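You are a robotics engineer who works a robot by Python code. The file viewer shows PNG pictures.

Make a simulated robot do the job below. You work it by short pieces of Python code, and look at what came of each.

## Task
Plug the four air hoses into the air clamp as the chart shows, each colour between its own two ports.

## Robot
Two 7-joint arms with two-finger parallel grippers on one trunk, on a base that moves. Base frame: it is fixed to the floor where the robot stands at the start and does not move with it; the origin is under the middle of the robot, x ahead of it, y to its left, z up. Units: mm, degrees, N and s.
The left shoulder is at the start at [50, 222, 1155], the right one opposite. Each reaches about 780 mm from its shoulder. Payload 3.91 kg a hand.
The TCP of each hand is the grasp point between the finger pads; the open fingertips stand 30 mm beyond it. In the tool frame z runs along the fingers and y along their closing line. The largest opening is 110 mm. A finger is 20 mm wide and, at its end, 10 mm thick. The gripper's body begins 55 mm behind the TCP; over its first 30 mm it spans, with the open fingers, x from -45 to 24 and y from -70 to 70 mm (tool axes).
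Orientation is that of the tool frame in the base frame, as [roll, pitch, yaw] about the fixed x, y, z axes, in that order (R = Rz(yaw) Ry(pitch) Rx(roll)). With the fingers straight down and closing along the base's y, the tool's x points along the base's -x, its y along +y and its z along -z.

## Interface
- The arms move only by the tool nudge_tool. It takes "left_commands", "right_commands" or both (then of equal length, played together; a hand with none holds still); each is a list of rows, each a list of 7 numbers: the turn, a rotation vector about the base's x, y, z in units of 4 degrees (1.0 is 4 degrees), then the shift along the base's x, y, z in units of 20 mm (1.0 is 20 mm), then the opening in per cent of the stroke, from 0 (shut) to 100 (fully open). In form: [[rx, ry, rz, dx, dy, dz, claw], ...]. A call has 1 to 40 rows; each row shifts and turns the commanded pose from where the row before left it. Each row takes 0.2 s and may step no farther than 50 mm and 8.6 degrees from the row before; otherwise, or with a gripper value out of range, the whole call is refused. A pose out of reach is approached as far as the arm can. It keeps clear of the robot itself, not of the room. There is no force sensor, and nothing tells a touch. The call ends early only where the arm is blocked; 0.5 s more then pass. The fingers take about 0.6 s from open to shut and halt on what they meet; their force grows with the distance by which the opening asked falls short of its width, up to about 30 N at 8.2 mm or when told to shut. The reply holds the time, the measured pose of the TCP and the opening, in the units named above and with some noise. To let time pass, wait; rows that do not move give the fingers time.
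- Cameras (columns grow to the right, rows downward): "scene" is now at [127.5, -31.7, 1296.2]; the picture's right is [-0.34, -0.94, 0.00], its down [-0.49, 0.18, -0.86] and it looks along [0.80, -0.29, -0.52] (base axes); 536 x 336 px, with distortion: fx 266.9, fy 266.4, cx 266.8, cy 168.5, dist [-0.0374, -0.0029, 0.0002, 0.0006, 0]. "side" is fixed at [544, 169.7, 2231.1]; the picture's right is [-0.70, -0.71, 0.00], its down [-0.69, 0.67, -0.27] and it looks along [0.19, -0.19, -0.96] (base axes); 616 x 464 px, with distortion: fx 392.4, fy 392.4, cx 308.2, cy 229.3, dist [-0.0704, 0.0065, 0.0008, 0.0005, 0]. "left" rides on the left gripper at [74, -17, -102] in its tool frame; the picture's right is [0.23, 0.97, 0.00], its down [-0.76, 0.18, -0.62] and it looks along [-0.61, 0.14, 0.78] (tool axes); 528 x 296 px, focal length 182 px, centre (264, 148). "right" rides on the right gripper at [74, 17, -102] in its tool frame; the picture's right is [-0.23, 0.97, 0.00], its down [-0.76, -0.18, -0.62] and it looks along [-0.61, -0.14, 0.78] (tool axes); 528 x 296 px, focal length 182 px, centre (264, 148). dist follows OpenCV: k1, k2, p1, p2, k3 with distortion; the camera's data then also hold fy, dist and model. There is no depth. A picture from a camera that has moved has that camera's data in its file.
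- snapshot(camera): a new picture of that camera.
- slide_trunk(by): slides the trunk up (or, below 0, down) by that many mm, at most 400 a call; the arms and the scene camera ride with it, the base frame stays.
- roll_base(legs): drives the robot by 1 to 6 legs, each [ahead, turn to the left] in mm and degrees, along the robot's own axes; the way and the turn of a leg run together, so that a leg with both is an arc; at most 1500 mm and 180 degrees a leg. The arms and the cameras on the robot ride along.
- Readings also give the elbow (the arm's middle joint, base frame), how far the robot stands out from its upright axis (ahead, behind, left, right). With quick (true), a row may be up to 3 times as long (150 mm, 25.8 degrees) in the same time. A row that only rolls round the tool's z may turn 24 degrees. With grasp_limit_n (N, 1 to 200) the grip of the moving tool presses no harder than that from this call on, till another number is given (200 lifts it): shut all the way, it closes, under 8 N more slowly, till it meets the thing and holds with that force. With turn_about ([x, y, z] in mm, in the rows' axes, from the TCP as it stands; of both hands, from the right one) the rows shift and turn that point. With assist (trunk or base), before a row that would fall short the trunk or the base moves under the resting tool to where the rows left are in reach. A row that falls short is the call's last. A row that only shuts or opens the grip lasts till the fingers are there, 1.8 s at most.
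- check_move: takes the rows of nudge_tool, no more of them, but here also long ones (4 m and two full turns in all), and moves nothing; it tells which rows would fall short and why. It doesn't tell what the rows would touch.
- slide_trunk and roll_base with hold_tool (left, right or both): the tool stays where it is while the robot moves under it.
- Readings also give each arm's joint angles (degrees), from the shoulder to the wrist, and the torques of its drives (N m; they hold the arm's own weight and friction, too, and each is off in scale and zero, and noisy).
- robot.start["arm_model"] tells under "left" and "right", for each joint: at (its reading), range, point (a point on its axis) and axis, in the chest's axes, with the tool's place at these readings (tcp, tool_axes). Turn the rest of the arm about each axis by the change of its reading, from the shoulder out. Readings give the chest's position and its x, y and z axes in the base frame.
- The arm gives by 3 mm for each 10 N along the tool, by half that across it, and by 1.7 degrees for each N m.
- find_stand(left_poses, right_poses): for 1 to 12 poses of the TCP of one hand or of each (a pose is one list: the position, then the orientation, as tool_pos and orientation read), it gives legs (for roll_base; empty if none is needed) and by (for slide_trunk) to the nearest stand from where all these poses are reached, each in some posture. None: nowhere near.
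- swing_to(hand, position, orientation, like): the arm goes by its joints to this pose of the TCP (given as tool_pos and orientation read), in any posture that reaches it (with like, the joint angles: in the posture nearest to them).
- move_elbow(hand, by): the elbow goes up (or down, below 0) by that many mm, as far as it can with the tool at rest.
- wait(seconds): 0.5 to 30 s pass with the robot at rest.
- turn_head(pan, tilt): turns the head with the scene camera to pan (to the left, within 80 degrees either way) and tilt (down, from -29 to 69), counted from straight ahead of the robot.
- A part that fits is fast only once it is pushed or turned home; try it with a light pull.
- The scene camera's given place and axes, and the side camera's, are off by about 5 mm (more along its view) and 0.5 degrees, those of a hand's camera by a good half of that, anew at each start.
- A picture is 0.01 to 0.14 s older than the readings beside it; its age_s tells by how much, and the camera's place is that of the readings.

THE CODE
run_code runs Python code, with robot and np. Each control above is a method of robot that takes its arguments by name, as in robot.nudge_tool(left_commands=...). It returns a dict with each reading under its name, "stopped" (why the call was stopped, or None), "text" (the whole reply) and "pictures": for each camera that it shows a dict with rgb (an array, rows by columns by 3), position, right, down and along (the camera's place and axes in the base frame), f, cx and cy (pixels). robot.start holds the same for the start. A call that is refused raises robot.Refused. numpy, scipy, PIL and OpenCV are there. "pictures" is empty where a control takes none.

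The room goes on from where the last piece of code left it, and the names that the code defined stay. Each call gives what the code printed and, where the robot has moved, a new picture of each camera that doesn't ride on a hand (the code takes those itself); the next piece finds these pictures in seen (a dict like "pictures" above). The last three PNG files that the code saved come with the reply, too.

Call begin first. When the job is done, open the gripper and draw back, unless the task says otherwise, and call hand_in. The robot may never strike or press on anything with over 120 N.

Request:
begin()

```text
The code runs in /workdir/runs/start0.
t: 0.0
left_tool_pos: [340.4, 33.8, 1374.9]
left_orientation: [-179.9, 0.1, -179.8]
left_finger_gap: 110.1
left_joint angles: [156.8, 4.3, -115.1, 56.0, -25.2, 115.2, -128.6]
left_joint torques: [7.02, 3.26, 1.59, -4.4, 0.03, 0.03, -0.01]
left_elbow: [176.7, 224.9, 1424.2]
right_tool_pos: [323.3, -241.1, 1319.3]
right_orientation: [-180.0, 0.1, -180.0]
right_finger_gap: 110.2
right_joint angles: [-10.0, 142.2, 47.6, 88.5, 145.2, -110.3, 37.3]
right_joint torques: [5.98, 3.43, 3.8, -3.99, 0.0, 0.01, 0.0]
right_elbow: [107.0, -395.7, 1397.1]
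trunk travel left (down, up): [-397.0, 86.0]
robot x, y, heading: [1.3, -0.7, 0.2]
stands out: [387.0, 293.0, 300.0, 468.0]
chest position: [0.7, 0.2, 1155.0]
chest axes: [[1.0, 0.0, 0.0], [0.0, 1.0, 0.0], [0.0, 0.0, 1.0]]
head pan, tilt: [-19.9, 31.1]
at 0 s; pictures: scene, side
```

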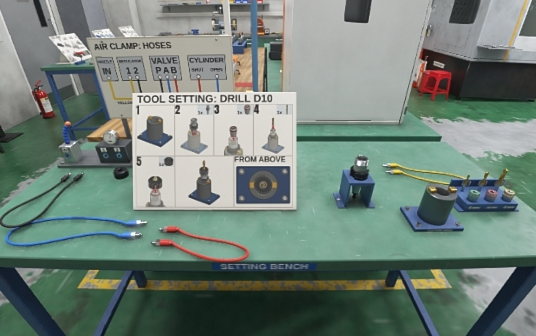

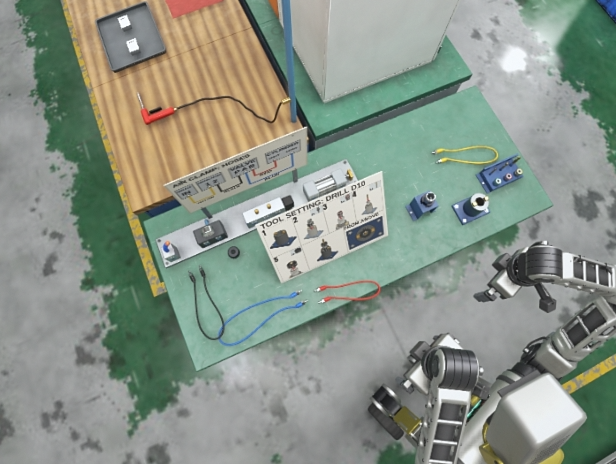

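```python
import cv2, json, time
from PIL import Image
print(robot.start.keys())
for k,v in robot.start.items():
    if k not in ('pictures','text'):
        print(k, v)
for k,p in robot.start['pictures'].items():
    print(k,{a:b for a,b in p.items() if a!='rgb'})
def save(img,name,s=1,crop=None):
    if crop is not None:
        x0,y0,x1,y1=crop
        img=img[y0:y1,x0:x1]
    im=Image.fromarray(np.ascontiguousarray(img))
    if s!=1: im=im.resize((int(im.width*s),int(im.height*s)),Image.LANCZOS)
    im.save(name)
save(robot.start['pictures']['scene']['rgb'],'a.png',3)
save(robot.start['pictures']['side']['rgb'],'b.png',4,(130,80,560,390))
print([m for m in dir(robot) if not m.startswith('_')])
```

```text
dict_keys(['stopped', 'text', 't', 'left_tool_pos', 'left_orientation', 'left_finger_gap', 'left_joint angles', 'left_joint torques', 'left_elbow', 'right_tool_pos', 'right_orientation', 'right_finger_gap', 'right_joint angles', 'right_joint torques', 'right_elbow', 'trunk travel left (down, up)', 'robot x, y, heading', 'stands out', 'chest position', 'chest axes', 'head pan, tilt', 'pictures', 'arm_model'])
stopped None
t 0.0
left_tool_pos [340.4, 33.8, 1374.9]
left_orientation [-179.9, 0.1, -179.8]
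left_finger_gap 110.1
left_joint angles [156.8, 4.3, -115.1, 56.0, -25.2, 115.2, -128.6]
left_joint torques [7.02, 3.26, 1.59, -4.4, 0.03, 0.03, -0.01]
left_elbow [176.7, 224.9, 1424.2]
right_tool_pos [323.3, -241.1, 1319.3]
right_orientation [-180.0, 0.1, -180.0]
right_finger_gap 110.2
right_joint angles [-10.0, 142.2, 47.6, 88.5, 145.2, -110.3, 37.3]
right_joint torques [5.98, 3.43, 3.8, -3.99, 0.0, 0.01, 0.0]
right_elbow [107.0, -395.7, 1397.1]
trunk travel left (down, up) [-397.0, 86.0]
robot x, y, heading [1.3, -0.7, 0.2]
stands out [387.0, 293.0, 300.0, 468.0]
chest position [0.7, 0.2, 1155.0]
chest axes [[1.0, 0.0, 0.0], [0.0, 1.0, 0.0], [0.0, 0.0, 1.0]]
head pan, tilt [-19.9, 31.1]
arm_model {'left': {'at': [156.84, 4.29, -115.09, 55.96, -25.24, 115.16, -128.6], 'range': [[-66.0, 170.0], [-23.0, 147.0], [-147.0, 147.0], [2.0, 144.0], [-164.0, 164.0], [-115.0, 115.0], [-172.0, 172.0]], 'point': [[50.0, 157.8, 0.0], [50.0, 222.2, 0.0], [85.0, 228.9, 81.9], [175.1, 226.4, 270.8], [228.9, 172.7, 326.4], [339.5, 34.3, 410.0], [339.6, 34.2, 355.0]], 'axis': [[0.0, -1.0, 0.0], [-0.9194, 0.0, 0.3933], [-0.3922, -0.0747, -0.9168], [0.8202, 0.4229, -0.3853], [-0.5647, 0.7065, -0.4266], [0.781, 0.6245, 0.0005], [-0.0013, 0.0009, 1.0]], 'slides': [False, False, False, False, False, False, False], 'tcp': [339.8, 34.1, 220.0], 'tool_axes': [[-1.0, -0.0009, -0.0013], [-0.0009, 1.0, -0.001], [0.0013, -0.0009, -1.0]]}, 'right': {'at': [-10.0, 142.2, 47.59, 88.54, 145.16, -110.35, 37.31], 'range': [[-66.0, 170.0], [-23.0, 147.0], [-147.0, 147.0], [2.0, 144.0], [-164.0, 164.0], [-115.0, 115.0], [-172.0, 172.0]], 'point': [[50.0, -157.8, 0.0], [50.0, -222.2, 0.0], [62.3, -277.0, 69.5], [105.7, -393.0, 238.1], [176.8, -353.2, 285.6], [322.9, -242.1, 353.8], [322.9, -242.1, 298.8]], 'axis':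 [[0.0, -1.0, 0.0], [-0.9848, 0.0, 0.1737], [0.1372, -0.613, 0.7781], [-0.6553, 0.5329, 0.5353], [0.746, 0.5676, 0.3483], [0.6054, -0.7959, 0.0002], [0.0006, 0.0002, -1.0]], 'slides': [False, False, False, False, False, False, False], 'tcp': [323.0, -242.0, 163.8], 'tool_axes': [[-1.0, 0.0008, -0.0006], [0.0008, 1.0, 0.0002], [0.0006, 0.0002, -1.0]]}}
scene {'position': array([ 127.5,  -31.7, 1296.2]), 'right': array([-0.3409, -0.9401,  0.    ]), 'down': array([-0.4857,  0.1761, -0.8562]), 'along': array([ 0.8049, -0.2919, -0.5167]), 'f': 266.9, 'cx': 266.8, 'cy': 168.5, 'fy': 266.4, 'dist': array([-0.0374, -0.0029,  0.0002,  0.0006,  0.    ]), 'model': 'radial', 'age_s': 0.129}
right {'position': array([ 249.2, -226.3, 1420.4]), 'right': array([0.2279, 0.9737, 0.0015]), 'down': array([ 0.7608, -0.179 ,  0.6238]), 'along': array([ 0.6076, -0.141 , -0.7815]), 'f': 182.0, 'cx': 264.0, 'cy': 148.0, 'age_s': 0.099}
left {'position': array([ 264.8,   18.2, 1477. ]), 'right': array([-0.2267,  0.9739, -0.0017]), 'down': array([0.7613, 0.1783, 0.6234]), 'along': array([ 0.6074,  0.14  , -0.782 ]), 'f': 182.0, 'cx': 264.0, 'cy': 148.0, 'age_s': 0.114}
side {'position': array([ 544. ,  169.7, 2231.1]), 'right': array([-0.6998, -0.7144,  0.    ]), 'down': array([-0.6886,  0.6746, -0.2659]), 'along': array([ 0.1899, -0.186 , -0.964 ]), 'f': 392.4, 'cx': 308.2, 'cy': 229.3, 'fy': 392.4, 'dist': array([-0.0704,  0.0065,  0.0008,  0.0005,  0.    ]), 'model': 'radial', 'age_s': 0.127}
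['Refused', 'start']
at 0 s; pictures: a.png, b.png
```

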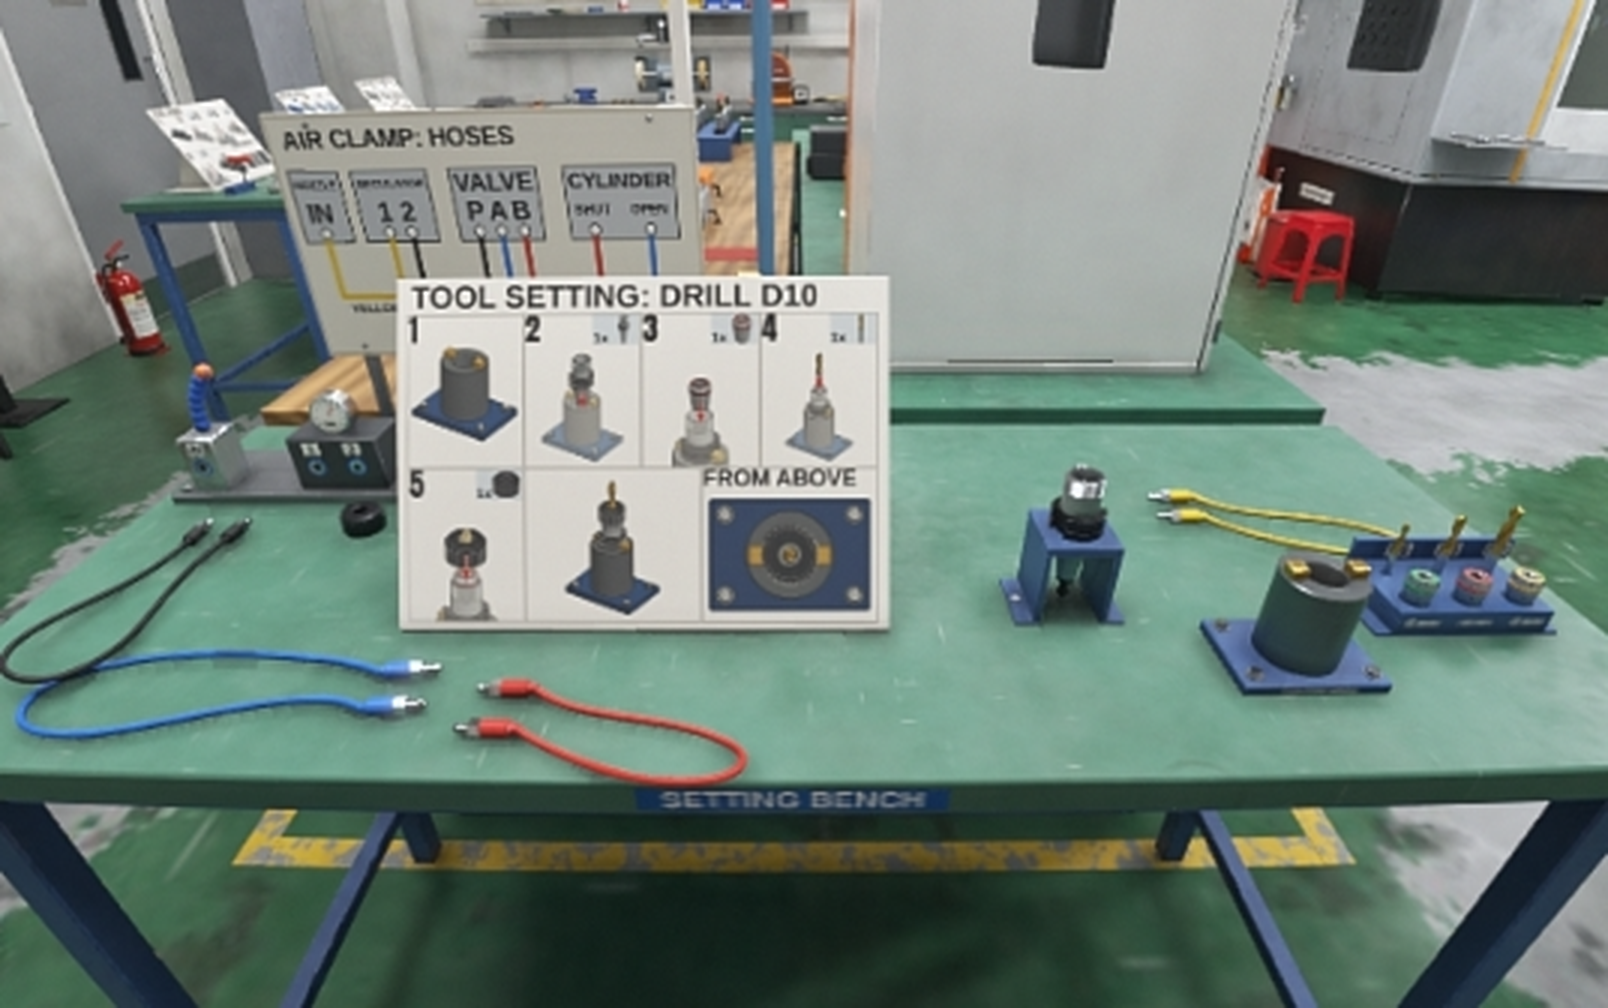

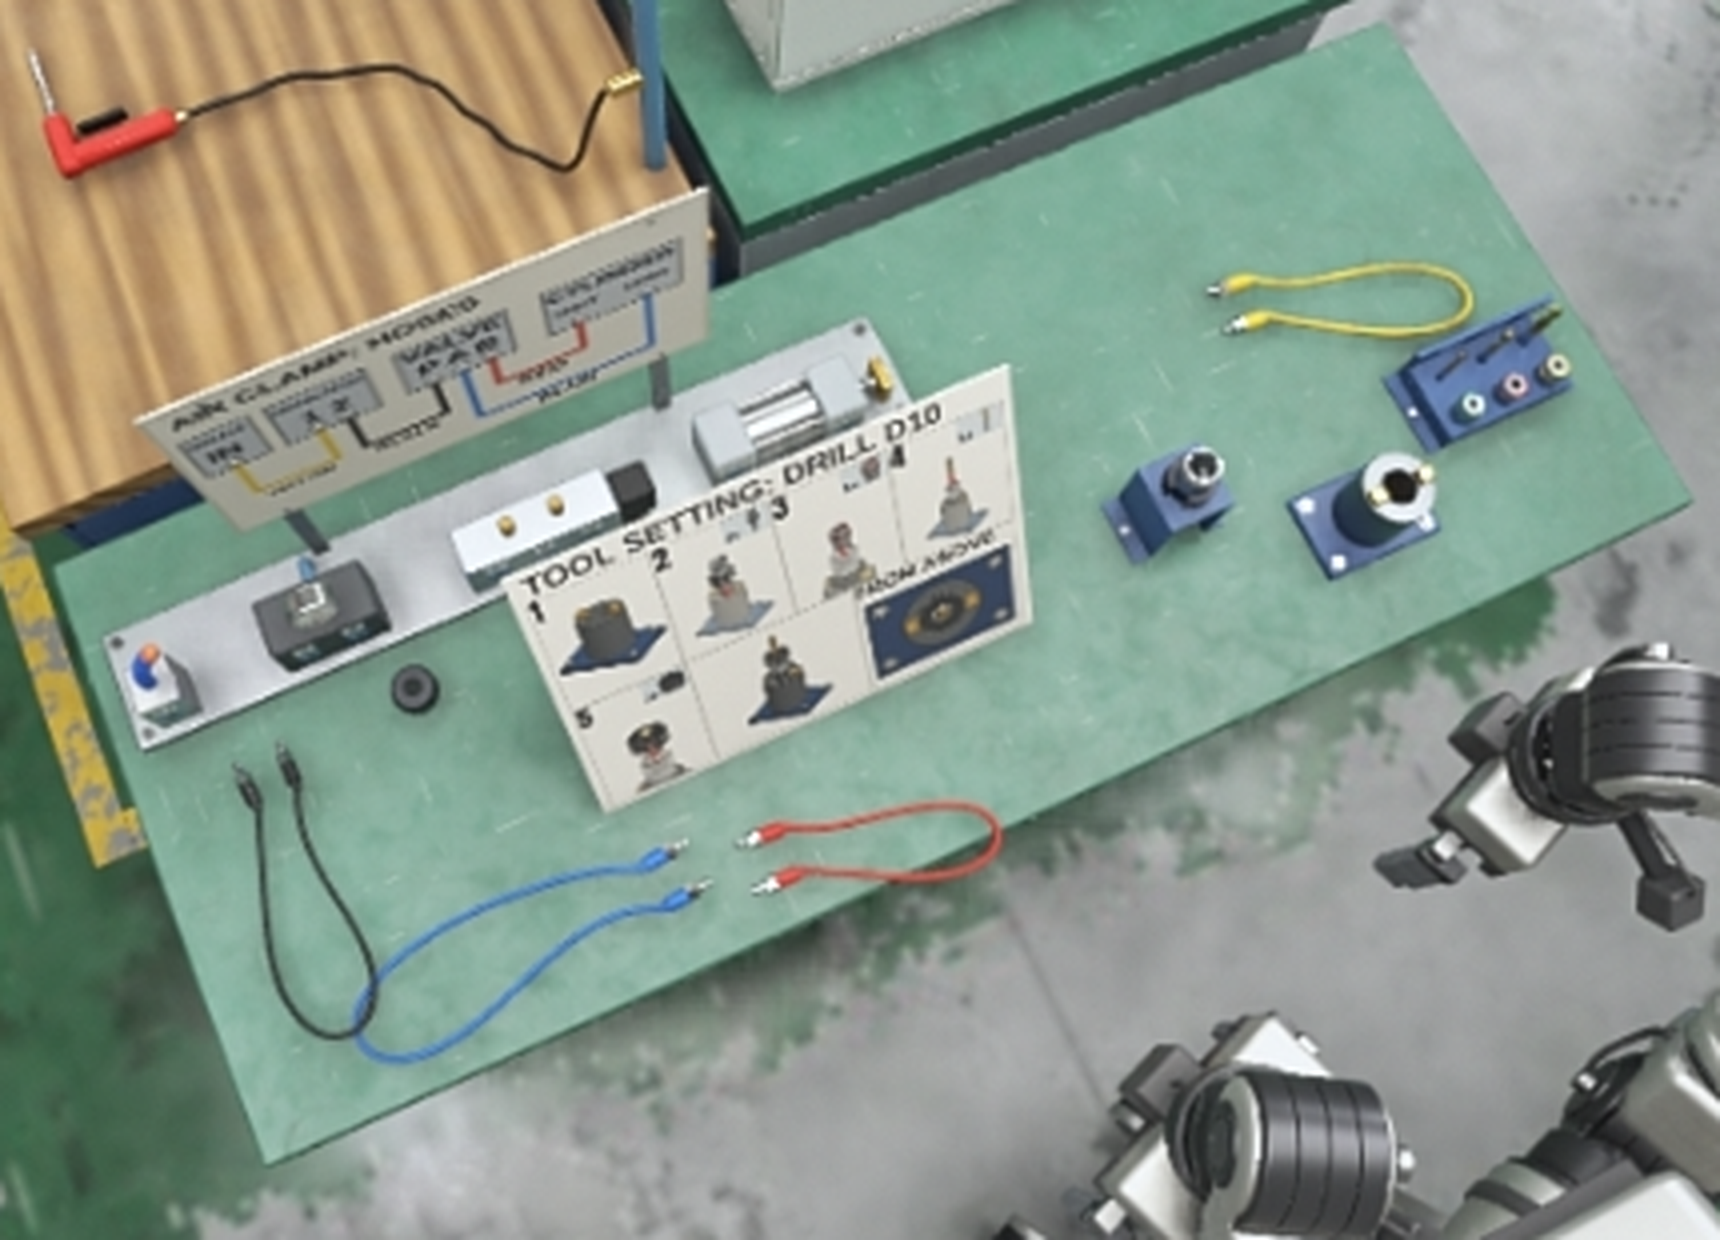

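```python
from scipy.spatial.transform import Rotation as Rot
np.set_printoptions(precision=1,suppress=True,linewidth=150)
def Kd(p):
    K=np.array([[p['f'],0,p['cx']],[0,p.get('fy',p['f']),p['cy']],[0,0,1.]])
    d=np.array(p.get('dist',np.zeros(5)),float)
    return K,d
def camR(p):
    R=np.array([p['right'],p['down'],p['along']],float).T
    U,S,Vt=np.linalg.svd(R); return U@Vt
def ray(p,u,v):
    K,d=Kd(p)
    n=cv2.undistortPoints(np.array([[[u,v]]],float),K,d)[0,0]
    r=camR(p)@np.array([n[0],n[1],1.]); return np.array(p['position'],float), r/np.linalg.norm(r)
def proj(p,X):
    K,d=Kd(p); X=np.atleast_2d(np.array(X,float))
    Xc=(X-p['position'])@camR(p)
    uv,_=cv2.projectPoints(Xc,np.zeros(3),np.zeros(3),K,d)
    return uv[:,0,:]
def onz(p,u,v,z):
    o,r=ray(p,u,v); return o+r*(z-o[2])/r[2]
def onplane(p,u,v,P0,n):
    o,r=ray(p,u,v); return o+r*((np.array(P0)-o)@n)/(r@n)
def tri(obs):
    A=np.zeros((3,3));b=np.zeros(3);rs=[]
    for p,u,v in obs:
        o,r=ray(p,u,v); M=np.eye(3)-np.outer(r,r); A+=M;b+=M@o; rs.append((o,M))
    X=np.linalg.solve(A,b)
    return X,np.array([np.linalg.norm(M@(X-o)) for o,M in rs])
S0=robot.start['pictures']['scene']; D0=robot.start['pictures']['side']
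def sc(u,v): return (S0,(u+.5)/3-.5,(v+.5)/3-.5)
def sd(u,v): return (D0,130+(u+.5)/4-.5,80+(v+.5)/4-.5)
pts={'chartTL':((398,279),(503,577)),'chartTR':((889,277),(1009,366)),'chartBL':((400,629),(605,811)),'chartBR':((889,629),(1032,624)),
'blue1':((438,668),(686,846)),'blue2':((424,705),(708,885)),'red1':((478,688),(738,843)),'red2':((456,730),(753,890)),
'yel1':((1148,496),(1207,292)),'yel2':((1157,515),(1224,331)),'blk1':((210,522),(236,765)),'blk2':((249,521),(280,743)),
'nut':((364,512),(415,688)),'hchartTL':((260,114),(136,417)),'hchartTR':((695,106),(708,188)),'plateFL':((174,497),(142,750)),'nozzle':((203,371),(150,653)),
'benchBR':((1334,427),(1382,20))}
for k,(a,b) in pts.items():
    print(k,*tri([sc(*a),sd(*b)]))
```

```text
chartTL [ 884.9   58.  1114.6] [3.5 3.5]
chartTR [ 738.7 -335.3 1115.2] [3.2 3.2]
chartBL [743.6 110.5 853.7] [2.6 2.6]
chartBR [ 596.6 -282.5  857.8] [1.8 1.8]
blue1 [672.   78.9 859.5] [0.1 0.1]
blue2 [634.7  88.6 857.2] [0.2 0.2]
red1 [641.8  46.9 856.7] [2.7 2.7]
red2 [604.2  64.8 853.7] [1.5 1.5]
yel1 [ 702.8 -648.1  857.6] [4.2 4.2]
yel2 [ 664.4 -626.8  860. ] [4.5 4.5]
blk1 [1003.4  317.8  852.9] [2. 2.]
blk2 [990.7 276.9 853.2] [2.5 2.5]
nut [939.8 155.5 867.7] [1.1 1.1]
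hchartTL [1111.3  174.4 1233.5] [3.7 3.7]
hchartTR [ 961.2 -228.7 1234.2] [3.5 3.5]
plateFL [1072.4  369.6  856. ] [1.6 1.6]
nozzle [1077.4  294.9  993.1] [2.2 2.2]
benchBR [  780.2 -1030.4   846. ] [5.2 5.2]
at 0 s; pictures: none, as the robot has not moved
```

```python
C={'FL':(268,1163),'FR':(1692,500),'BR':(1382,20),'BL':(55,565)}
W={k:onz(*sd(*v),850) for k,v in C.items()}
print(W)
d=W['FL']-W['FR']; print(np.degrees(np.arctan2(d[1],d[0]))-90, np.linalg.norm(d))
d=W['BL']-W['BR']; print(np.degrees(np.arctan2(d[1],d[0]))-90, np.linalg.norm(d))
TH=-20.4
RB=Rot.from_euler('z',TH,degrees=True).as_matrix()
def B(X): return np.array(X,float)@RB   # base->bench
def Wd(X): return np.array(X,float)@RB.T
for k in W: print(k,B(W[k]))
for k,(a,b) in pts.items():
    print(k,B(tri([sc(*a),sd(*b)])[0]))
for k,(uv,z) in {'plateBL':((104,636),860),'plateBR':((866,317),860),'valveTL_back':((452,532),910),'valveTL_front':((470,578),910),'valveTR_back':((603,468),910),'cylTL_back':((692,418),910),'cylTL_front':((710,455),910),'cylTR_back':((842,350),910),'regTLf':((275,650),920),'regTRf':((385,608),920)}.items():
    print(k,B(onz(*sd(*uv),z)))
save(robot.start['pictures']['left']['rgb'],'a.png',2)
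save(robot.start['pictures']['right']['rgb'],'b.png',2)
save(D0['rgb'],'c.png',8,(150,130,380,290))
```

```text
{'FL': array([727.3, 516.2, 850. ]), 'FR': array([ 232.7, -832.9,  850. ]), 'BR': array([  776.6, -1032.3,   850. ]), 'BL': array([1268.9,  318.6,  850. ])}
-20.132293870126702 1436.9273917176224
-20.024426107859043 1437.7275021512173
FL [501.7 737.3 850. ]
FR [ 508.5 -699.6  850. ]
BR [1087.7 -696.8  850. ]
BL [1078.2  740.9  850. ]
chartTL [ 809.2  362.8 1114.6]
chartTR [ 809.3  -56.8 1115.2]
chartBL [658.4 362.7 853.7]
chartBR [657.6 -56.8 857.8]
blue1 [602.4 308.2 859.5]
blue2 [564.  304.3 857.2]
red1 [585.2 267.7 856.7]
red2 [543.7 271.4 853.7]
yel1 [ 884.7 -362.5  857.6]
yel2 [ 841.2 -355.9  860. ]
blk1 [829.7 647.6 852.9]
blk2 [832.  604.8 853.2]
nut [826.7 473.3 867.7]
hchartTL [ 980.8  550.9 1233.5]
hchartTR [ 980.7  120.7 1234.2]
plateFL [876.3 720.2 856. ]
nozzle [907.1 652.  993.1]
benchBR [1090.5 -693.8  846. ]
plateBL [990.3 716.7 860. ]
plateBR [992.5 -51.4 860. ]
valveTL_back [934.1 387.7 910. ]
valveTL_front [888.1 388.7 910. ]
valveTR_back [934.9 242.  910. ]
cylTL_back [946.4 150.  910. ]
cylTL_front [907.2 149.6 910. ]
cylTR_back [951.7  -2.4 910. ]
regTLf [893.6 566.9 920. ]
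regTRf [889.7 466.1 920. ]
at 0 s; pictures: a.png, b.png, c.png
```

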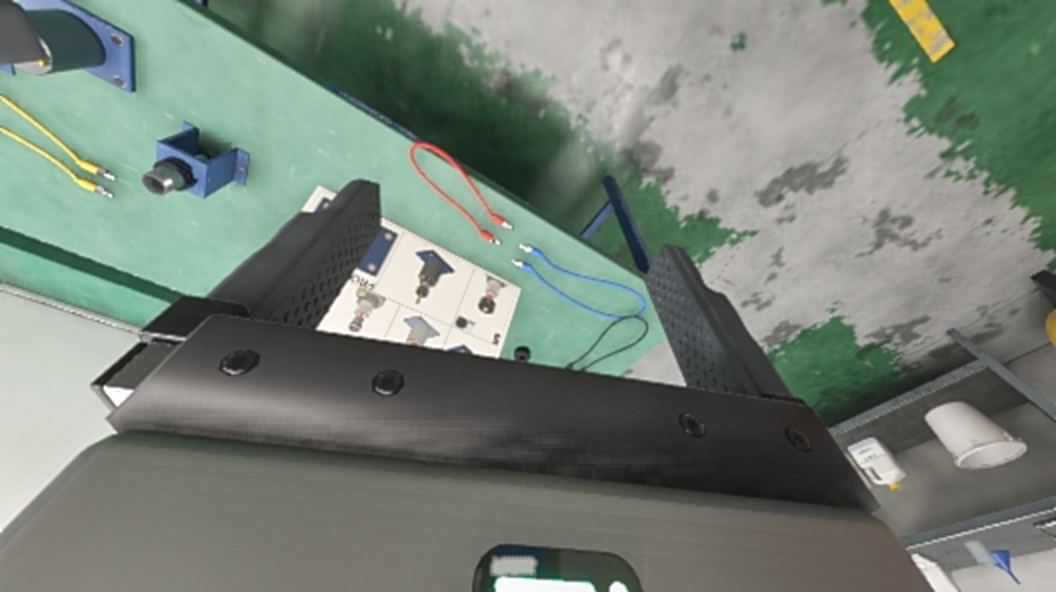

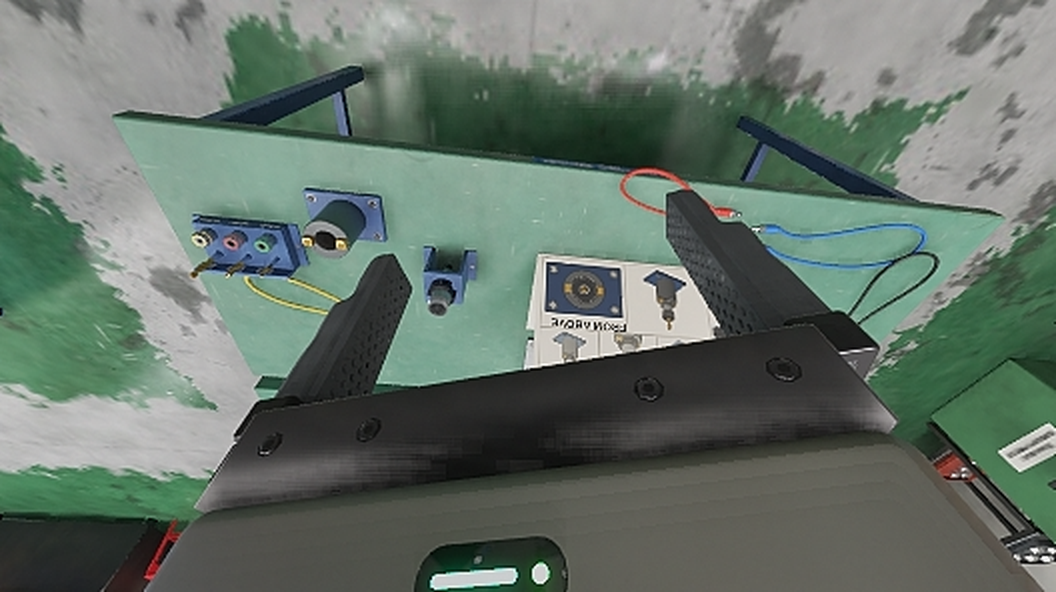

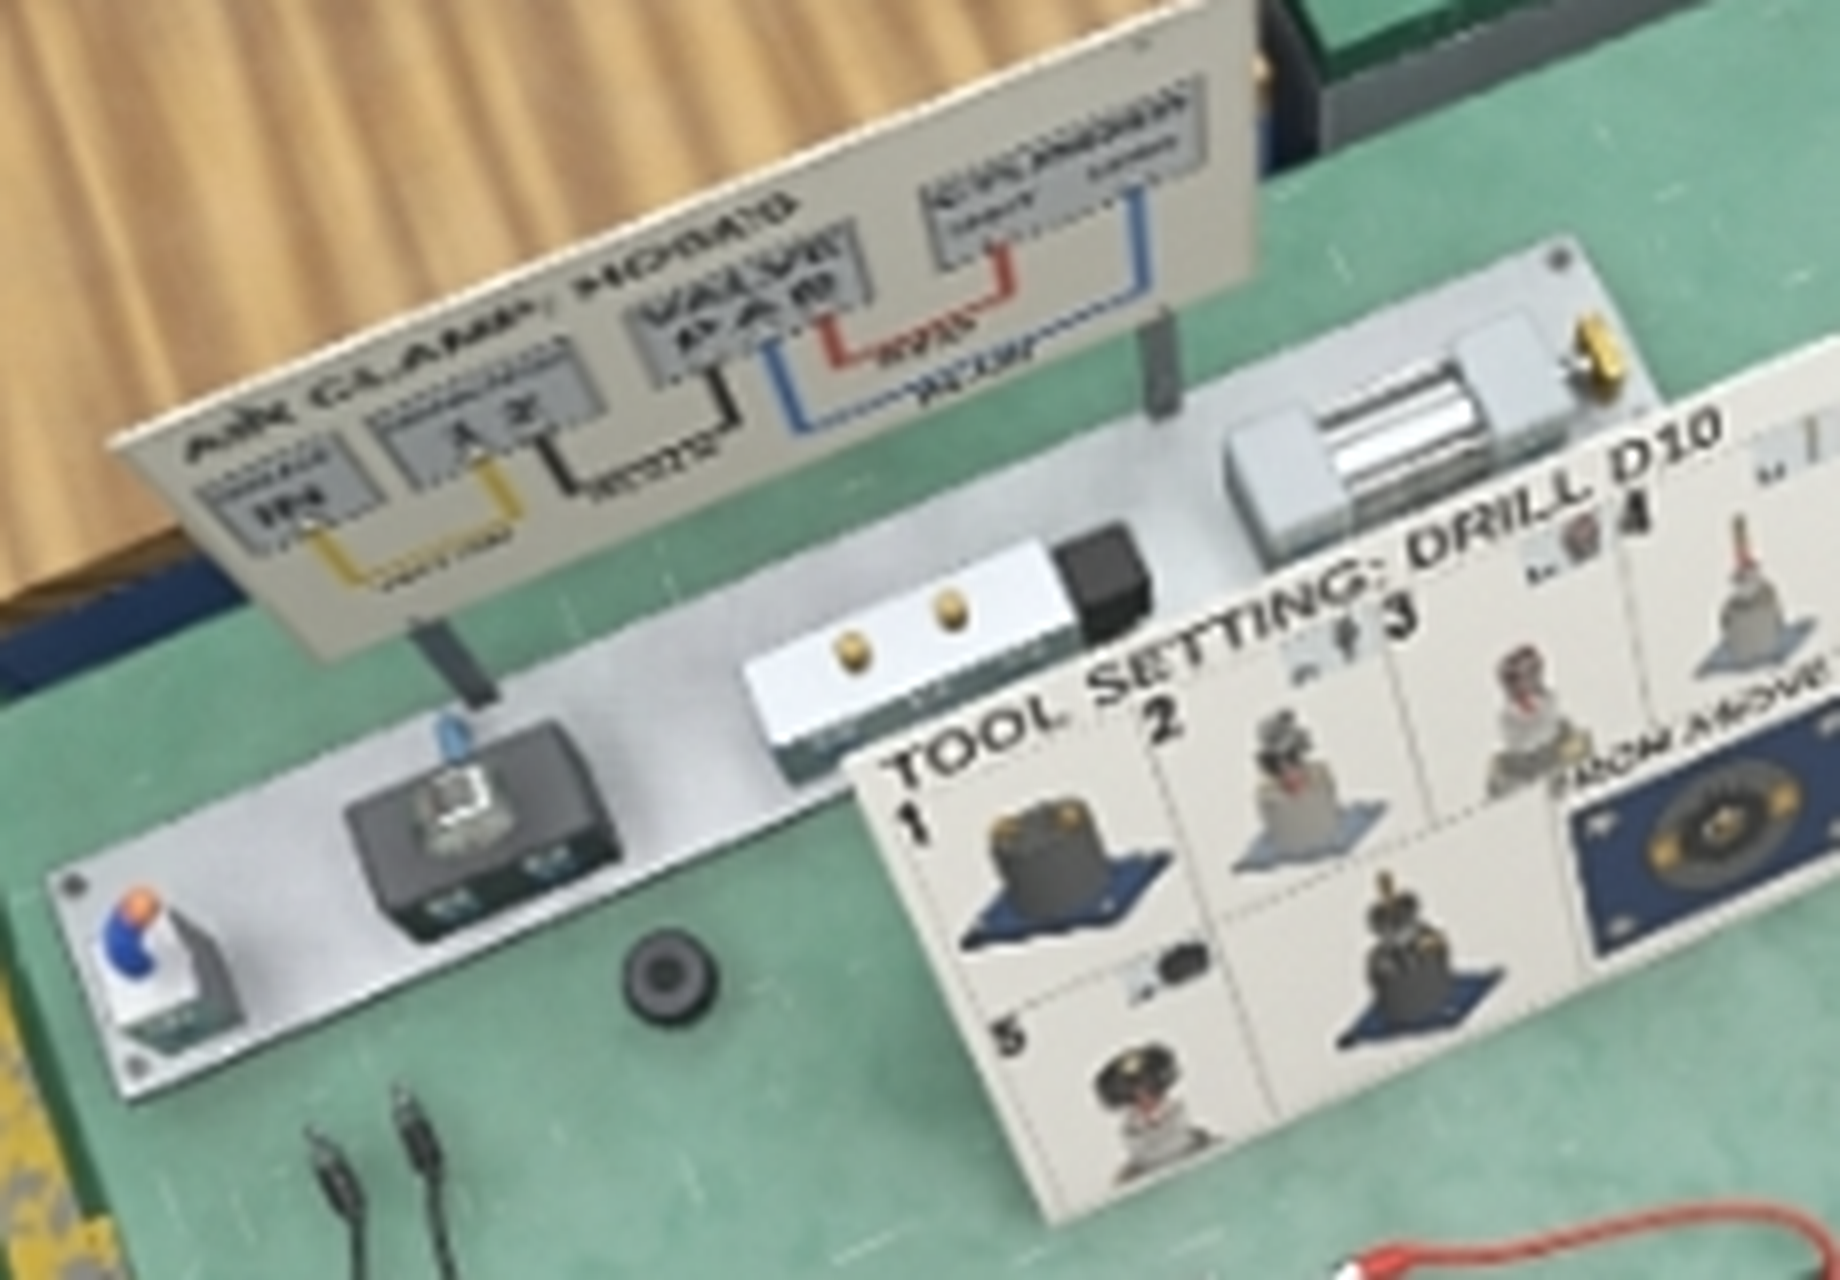

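```python
TH=-20.2
RB=Rot.from_euler('z',TH,degrees=True).as_matrix()
ST=dict(robot.start)
def upd(r):
    for k,v in r.items():
        if k!='pictures': ST[k]=v
    if r.get('stopped'): print('STOPPED:',r['stopped'])
    return r
def pose(h):
    return B(ST[h+'_tool_pos']), RB.T@Rot.from_euler('xyz',ST[h+'_orientation'],degrees=True).as_matrix()
def basepose():
    x,y,t=ST['robot x, y, heading']; b=B([x,y,0]); return np.array([b[0],b[1],t-TH])
def status():
    print('t',ST['t'],'base',basepose(),'chest',B(ST['chest position']),'trunk',ST['trunk travel left (down, up)'],'out',ST['stands out'])
    for h in ('left','right'):
        p,R=pose(h); print(h,p,'x',np.round(R[:,0],3).tolist(),'z',np.round(R[:,2],3).tolist(),'gap',ST[h+'_finger_gap'],'elb',B(ST[h+'_elbow']),'q',ST[h+'_joint angles'])
def wrap(a): return (a+180)%360-180
def drive_to(u,v,hd,back=False):
    b=basepose(); d=np.array([u-b[0],v-b[1]]); L=np.linalg.norm(d); a=np.degrees(np.arctan2(d[1],d[0]))
    if back: a=wrap(a+180); L=-L
    legs=[[0,wrap(a-b[2])],[L,0],[0,wrap(hd-a)]]
    legs=[[float(x),float(y)] for x,y in legs if abs(x)>0.5 or abs(y)>0.2]
    print(legs)
    return upd(robot.roll_base(legs=legs))
r=drive_to(60,560,0)
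print(r['text'])
r=upd(robot.turn_head(pan=-10,tilt=28))
status()
```

```text
[[0.0, 63.63459726758961], [563.258195139525, 0.0], [0.0, -84.03459726758962]]
t: 9.5
left_tool_pos: [588.5, 410.6, 1374.1]
left_orientation: [-179.9, 0.0, 159.9]
left_finger_gap: 110.1
left_joint angles: [156.8, 4.4, -114.9, 56.1, -25.4, 115.1, -128.5]
left_joint torques: [7.37, 3.52, 1.63, -4.03, 0.0, 0.01, -0.03]
left_elbow: [497.4, 651.8, 1425.7]
right_tool_pos: [477.5, 157.5, 1318.0]
right_orientation: [-180.0, -0.1, 159.8]
right_finger_gap: 110.2
right_joint angles: [-9.9, 142.1, 47.6, 88.7, 145.2, -110.3, 37.3]
right_joint torques: [5.34, 4.12, 3.76, -4.29, 0.01, -0.03, 0.02]
right_elbow: [220.7, 87.5, 1394.1]
trunk travel left (down, up): [-397.0, 86.0]
robot x, y, heading: [254.2, 494.9, -20.2]
stands out: [387.0, 293.0, 301.0, 468.0]
chest position: [257.9, 495.8, 1154.7]
chest axes: [[0.9386, -0.345, 0.0], [0.345, 0.9386, -0.0001], [0.0, 0.0001, 1.0]]
head pan, tilt: [-19.9, 31.1]
t 10.6 base [ 67.7 552.2   0. ] chest [  70.9  554.3 1154.7] trunk [-397.0, 86.0] out [387.0, 293.0, 301.0, 468.0]
left [ 410.5  588.6 1374.1] x [-1.0, -0.002, 0.0] z [0.0, -0.002, -1.0] gap 110.1 elb [ 241.7  783.5 1425.7] q [156.8, 4.4, -114.9, 56.1, -25.4, 115.1, -128.5]
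right [ 393.8  312.6 1317.9] x [-1.0, -0.0, 0.003] z [-0.003, -0.0, -1.0] gap 110.2 elb [ 176.9  158.3 1394.1] q [-9.9, 142.1, 47.5, 88.7, 145.2, -110.3, 37.3]
at 11 s; pictures: scene, side
```

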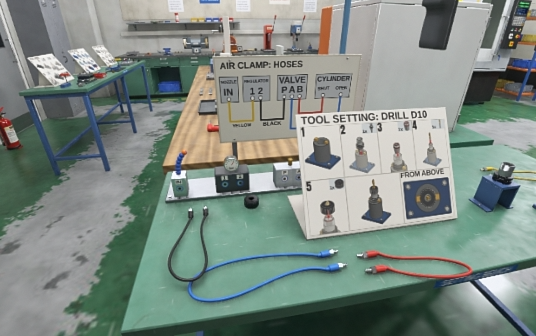

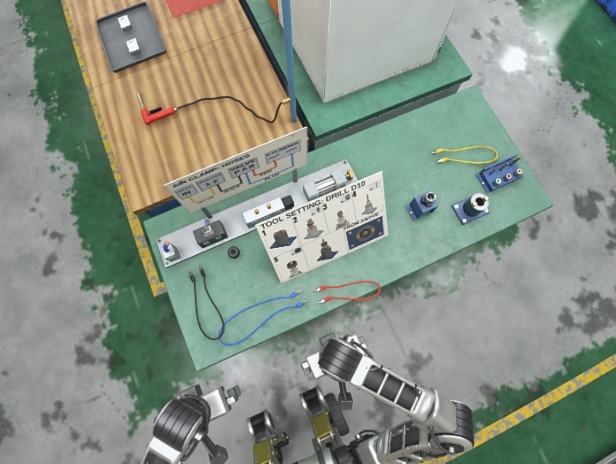

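```python
S1=seen['scene']
save(S1['rgb'],'a.png',5,(150,40,470,310))
print(B(S1['position']))
```

```text
[ 203.5  537.6 1301.2]
at 11 s; pictures: a.png
```

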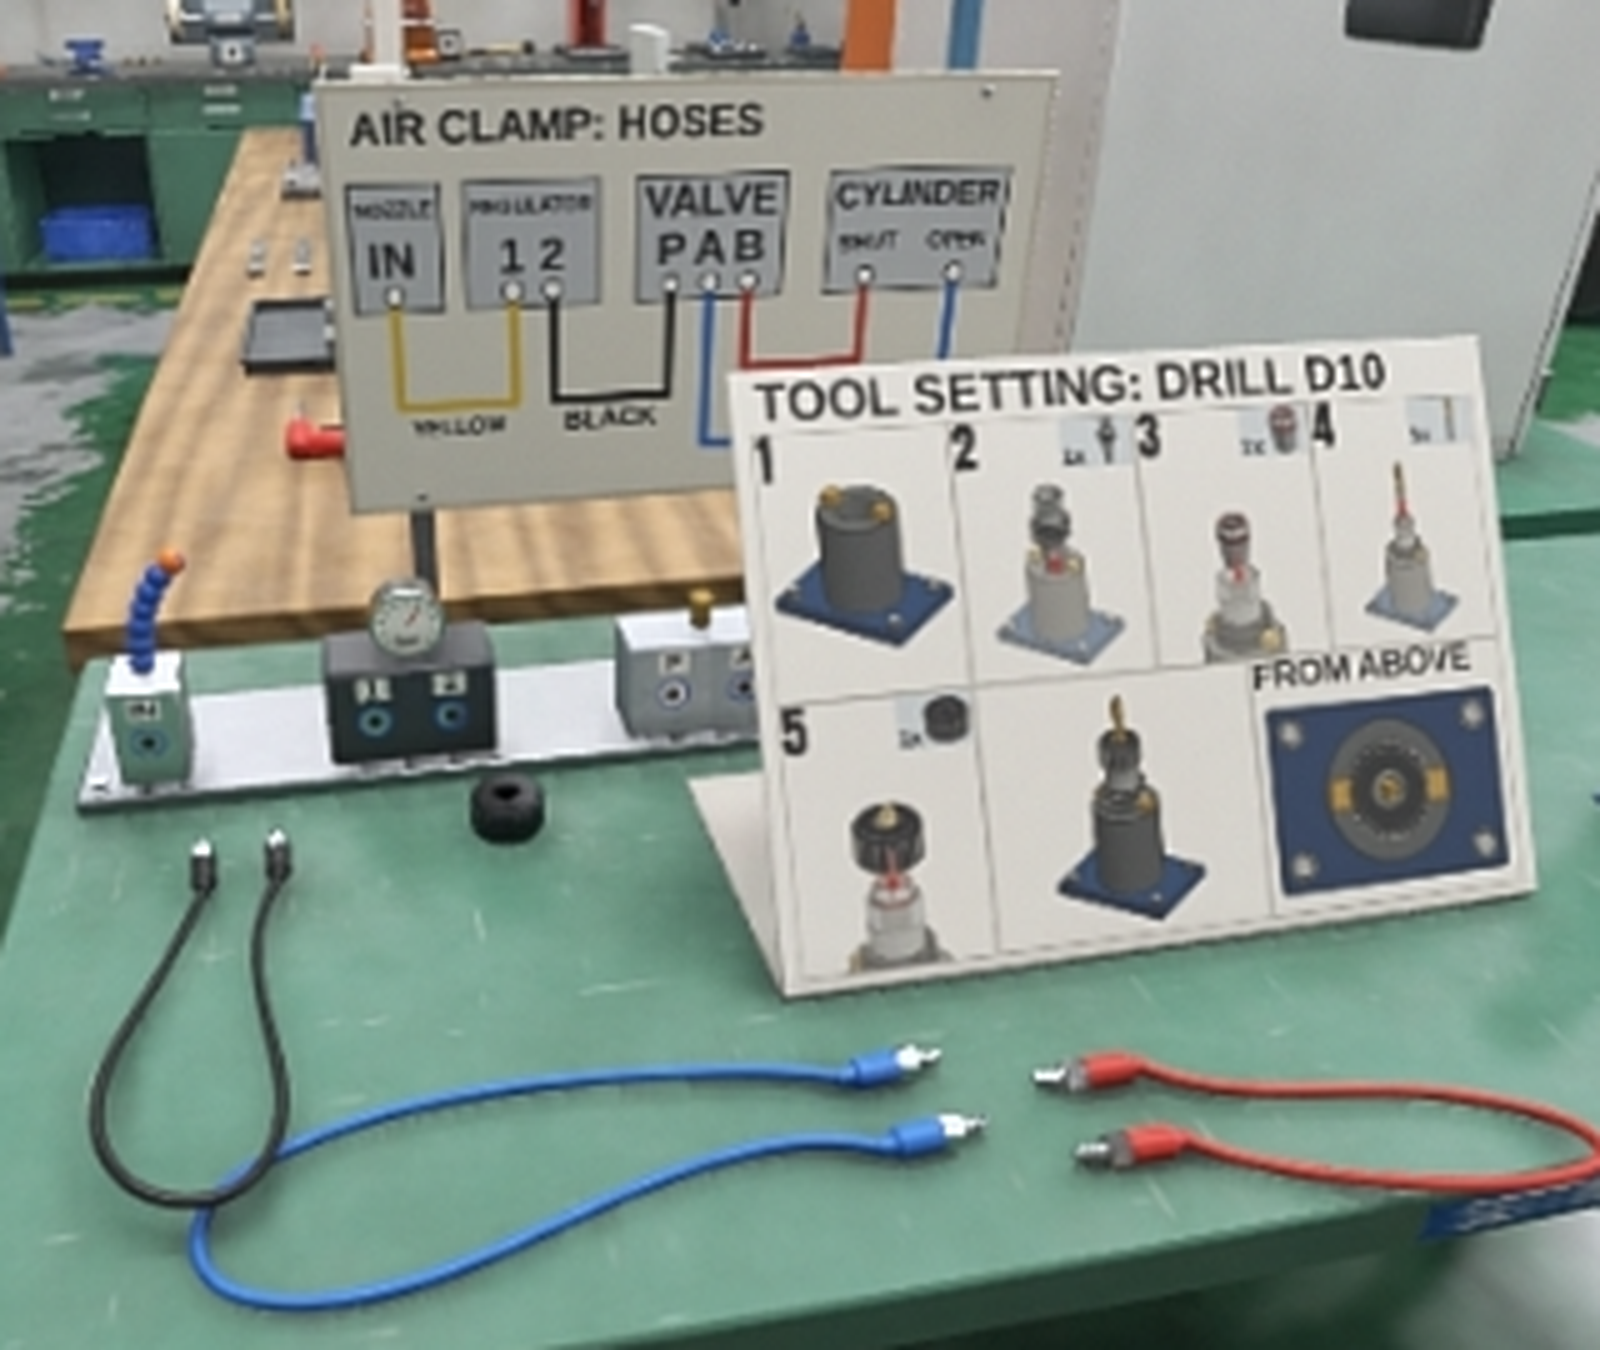

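```python
def s1(u,v): return (S1,150+(u+.5)/5-.5,40+(v+.5)/5-.5)
print('foot corner',B(onz(*s1(690,780),852)),'BL',B(onz(*s1(787,995),852)),'BR',B(onz(*s1(1535,888),852)))
for k,(a,b) in {'IN':((148,742),(203,467)),'1':((374,720),(318,466)),'2':((450,714),(356,465)),'TL':((728,372),(398,279)),'TR':((1478,337),(889,277)),'hTL':((316,84),(260,114)),'hTR':((1058,72),(695,106)),'hBL':((355,513),(330,358))}.items():
    X,e=tri([s1(*a),sc(*b)]); print(k,B(X),e)
for k,a in {'P':(673,692),'A':(745,686)}.items():
    print(k,B(onplane(*s1(*a),Wd([888,0,0]),RB[:,0])))
D1=seen['side']
for uv in [(257,412),(310,388)]:
    print(B(onz(D1,*uv,120)))
AM=robot.start['arm_model']
def fk_chest(h,q):
    m=AM[h]; T=np.eye(4); P=[];A=[]
    for i in range(7):
        a=np.array(m['axis'][i]);a/=np.linalg.norm(a); p=np.array(m['point'][i])
        P.append(T[:3,:3]@p+T[:3,3]);A.append(T[:3,:3]@a)
        Ri=Rot.from_rotvec(a*np.radians(q[i]-m['at'][i])).as_matrix()
        Ti=np.eye(4);Ti[:3,:3]=Ri;Ti[:3,3]=p-Ri@p
        T=T@Ti
    return T[:3,:3]@np.array(m['tcp'])+T[:3,3], T[:3,:3]@np.array(m['tool_axes']).T, np.array(P),np.array(A)
for h in ('left','right'):
    p,R,P,A=fk_chest(h,[0]*7); print(h,p);print(np.round(R,2));print(P);print(A)
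save(robot.start['pictures']['side']['rgb'],'a.png',5,(350,230,616,464))
save(D1['rgb'],'b.png',4,(130,320,500,464))
```

```text
foot corner [851.  360.8 852. ] BL [663.3 359.2 852. ] BR [667.9 -64.7 852. ]
IN [883.9 674.  891.5] [0.8 0.8]
1 [887.2 544.8 890.9] [0.8 0.8]
2 [884.2 500.1 892.9] [0.2 0.2]
TL [ 808.   362.5 1115. ] [0.7 0.7]
TR [ 810.4  -56.7 1114.7] [0.9 0.9]
hTL [ 976.5  547.8 1233.5] [0.1 0.1]
hTR [ 982.3  120.8 1233.5] [0.4 0.4]
hBL [971.2 546.4 985.9] [3.2 3.2]
P [888.  363.8 892.4]
A [888.  318.4 892.1]
[221.6 732.6 120. ]
[218.2 442.4 120. ]
left [  50.   222.2 -775.6]
[[-1.  0.  0.]
 [ 0.  1. -0.]
 [-0. -0. -1.]]
[[  50.   157.8    0. ]
 [  50.   222.2    0. ]
 [  50.   222.2  -89.3]
 [  70.1  222.1 -297.7]
 [  50.1  222.1 -389.7]
 [  50.   222.1 -585.6]
 [  50.   222.2 -640.6]]
[[ 0. -1.  0.]
 [ 1.  0. -0.]
 [ 0.  0.  1.]
 [-0. -1.  0.]
 [ 0.  0.  1.]
 [-0. -1.  0.]
 [-0.  0.  1.]]
right [  50.  -222.2 -775.6]
[[-1. -0. -0.]
 [-0.  1. -0.]
 [ 0. -0. -1.]]
[[  50.  -157.8    0. ]
 [  50.  -222.2    0. ]
 [  50.  -222.2  -89.4]
 [  70.  -222.1 -297.6]
 [  50.  -222.2 -389.8]
 [  50.  -222.2 -585.6]
 [  50.  -222.2 -640.6]]
[[ 0. -1.  0.]
 [-1.  0.  0.]
 [-0.  0. -1.]
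 [-0. -1. -0.]
 [-0. -0. -1.]
 [-0. -1.  0.]
 [-0. -0. -1.]]
at 11 s; pictures: a.png, b.png
```

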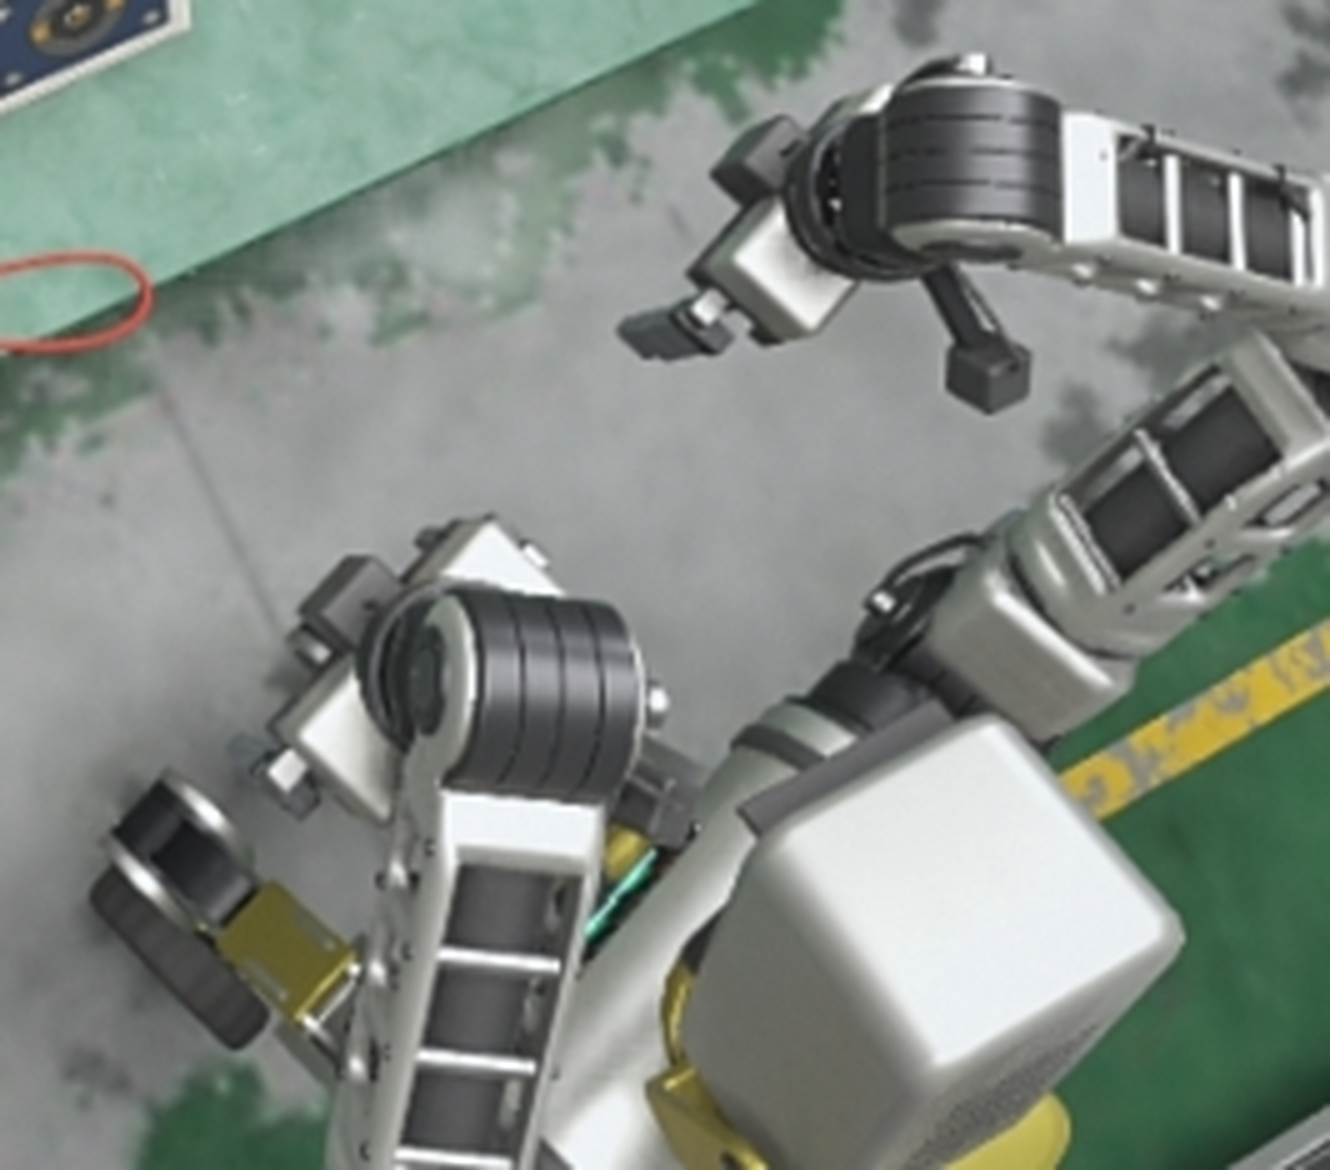

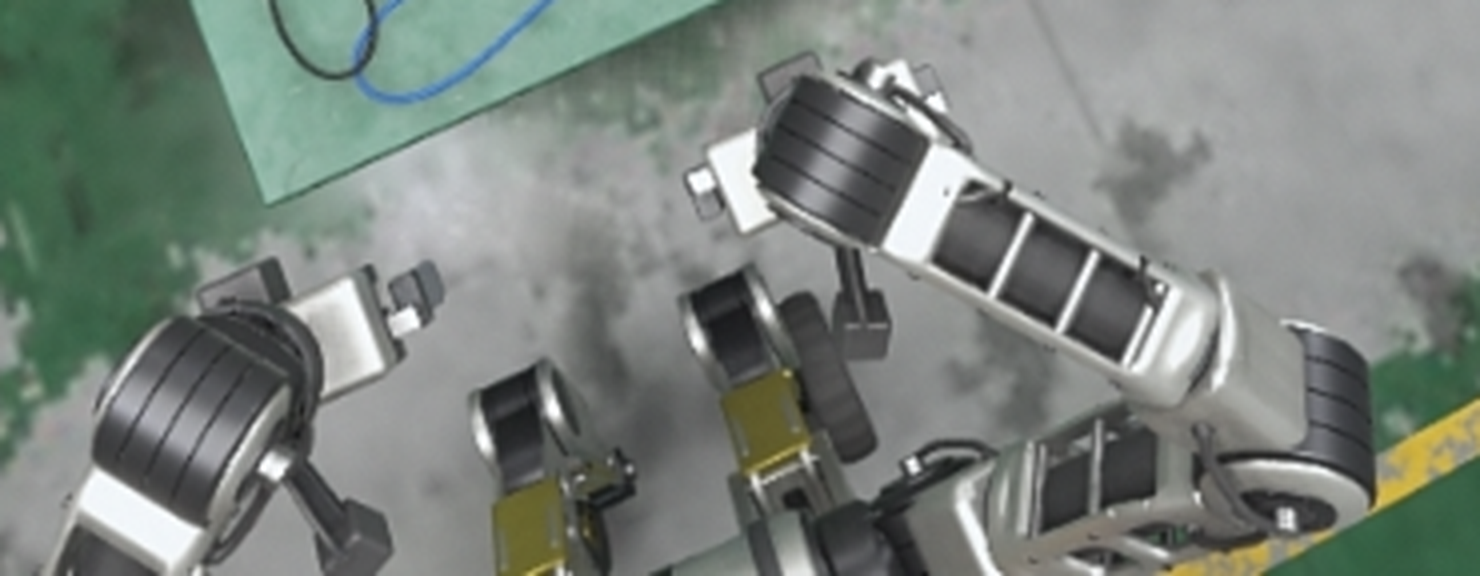

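```python
def cam_in_robot(p,x,y,th):
    Rz=Rot.from_euler('z',th,degrees=True).as_matrix()
    q=dict(p); q['position']=(np.array(p['position'])-[x,y,0])@Rz
    for k in ('right','down','along'): q[k]=np.array(p[k])@Rz
    return q
A0=cam_in_robot(D0,0.7,0.2,0); A1=cam_in_robot(D1,257.9,495.8,-20.2)
print('knee',tri([(A0,385,398),(A1,261.7,423.7)]))
print('knee front',tri([(A0,350+135/5,230+800/5),(A1,130+510/4,320+378/4)]))
r=upd(robot.slide_trunk(by=86)); status()
r=upd(robot.turn_head(pan=0,tilt=69))
p=robot.snapshot(camera='left'); print(p.keys(), p['pictures'].keys())
```

```text
knee (array([137.8, 114.4, 471.5]), array([1., 1.]))
knee front (array([180.4, 116. , 467.5]), array([1.8, 1.8]))
t 12.2 base [ 67.7 552.2   0. ] chest [  69.2  554.  1240.7] trunk [-482.0, 0.0] out [387.0, 293.0, 301.0, 469.0]
left [ 410.2  587.9 1460.7] x [-1.0, -0.002, 0.0] z [0.0, -0.002, -1.0] gap 110.1 elb [ 245.3  781.3 1510.9] q [156.7, 4.5, -114.6, 56.2, -25.5, 115.1, -128.3]
right [ 393.9  310.9 1403.7] x [-1.0, 0.002, 0.002] z [-0.002, 0.0, -1.0] gap 110.2 elb [ 175.6  162.3 1480.3] q [-10.0, 142.1, 47.6, 88.8, 145.1, -110.3, 37.4]
dict_keys(['stopped', 'text', 'taken', 'pictures']) dict_keys(['left'])
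at 14 s; pictures: scene, side
```

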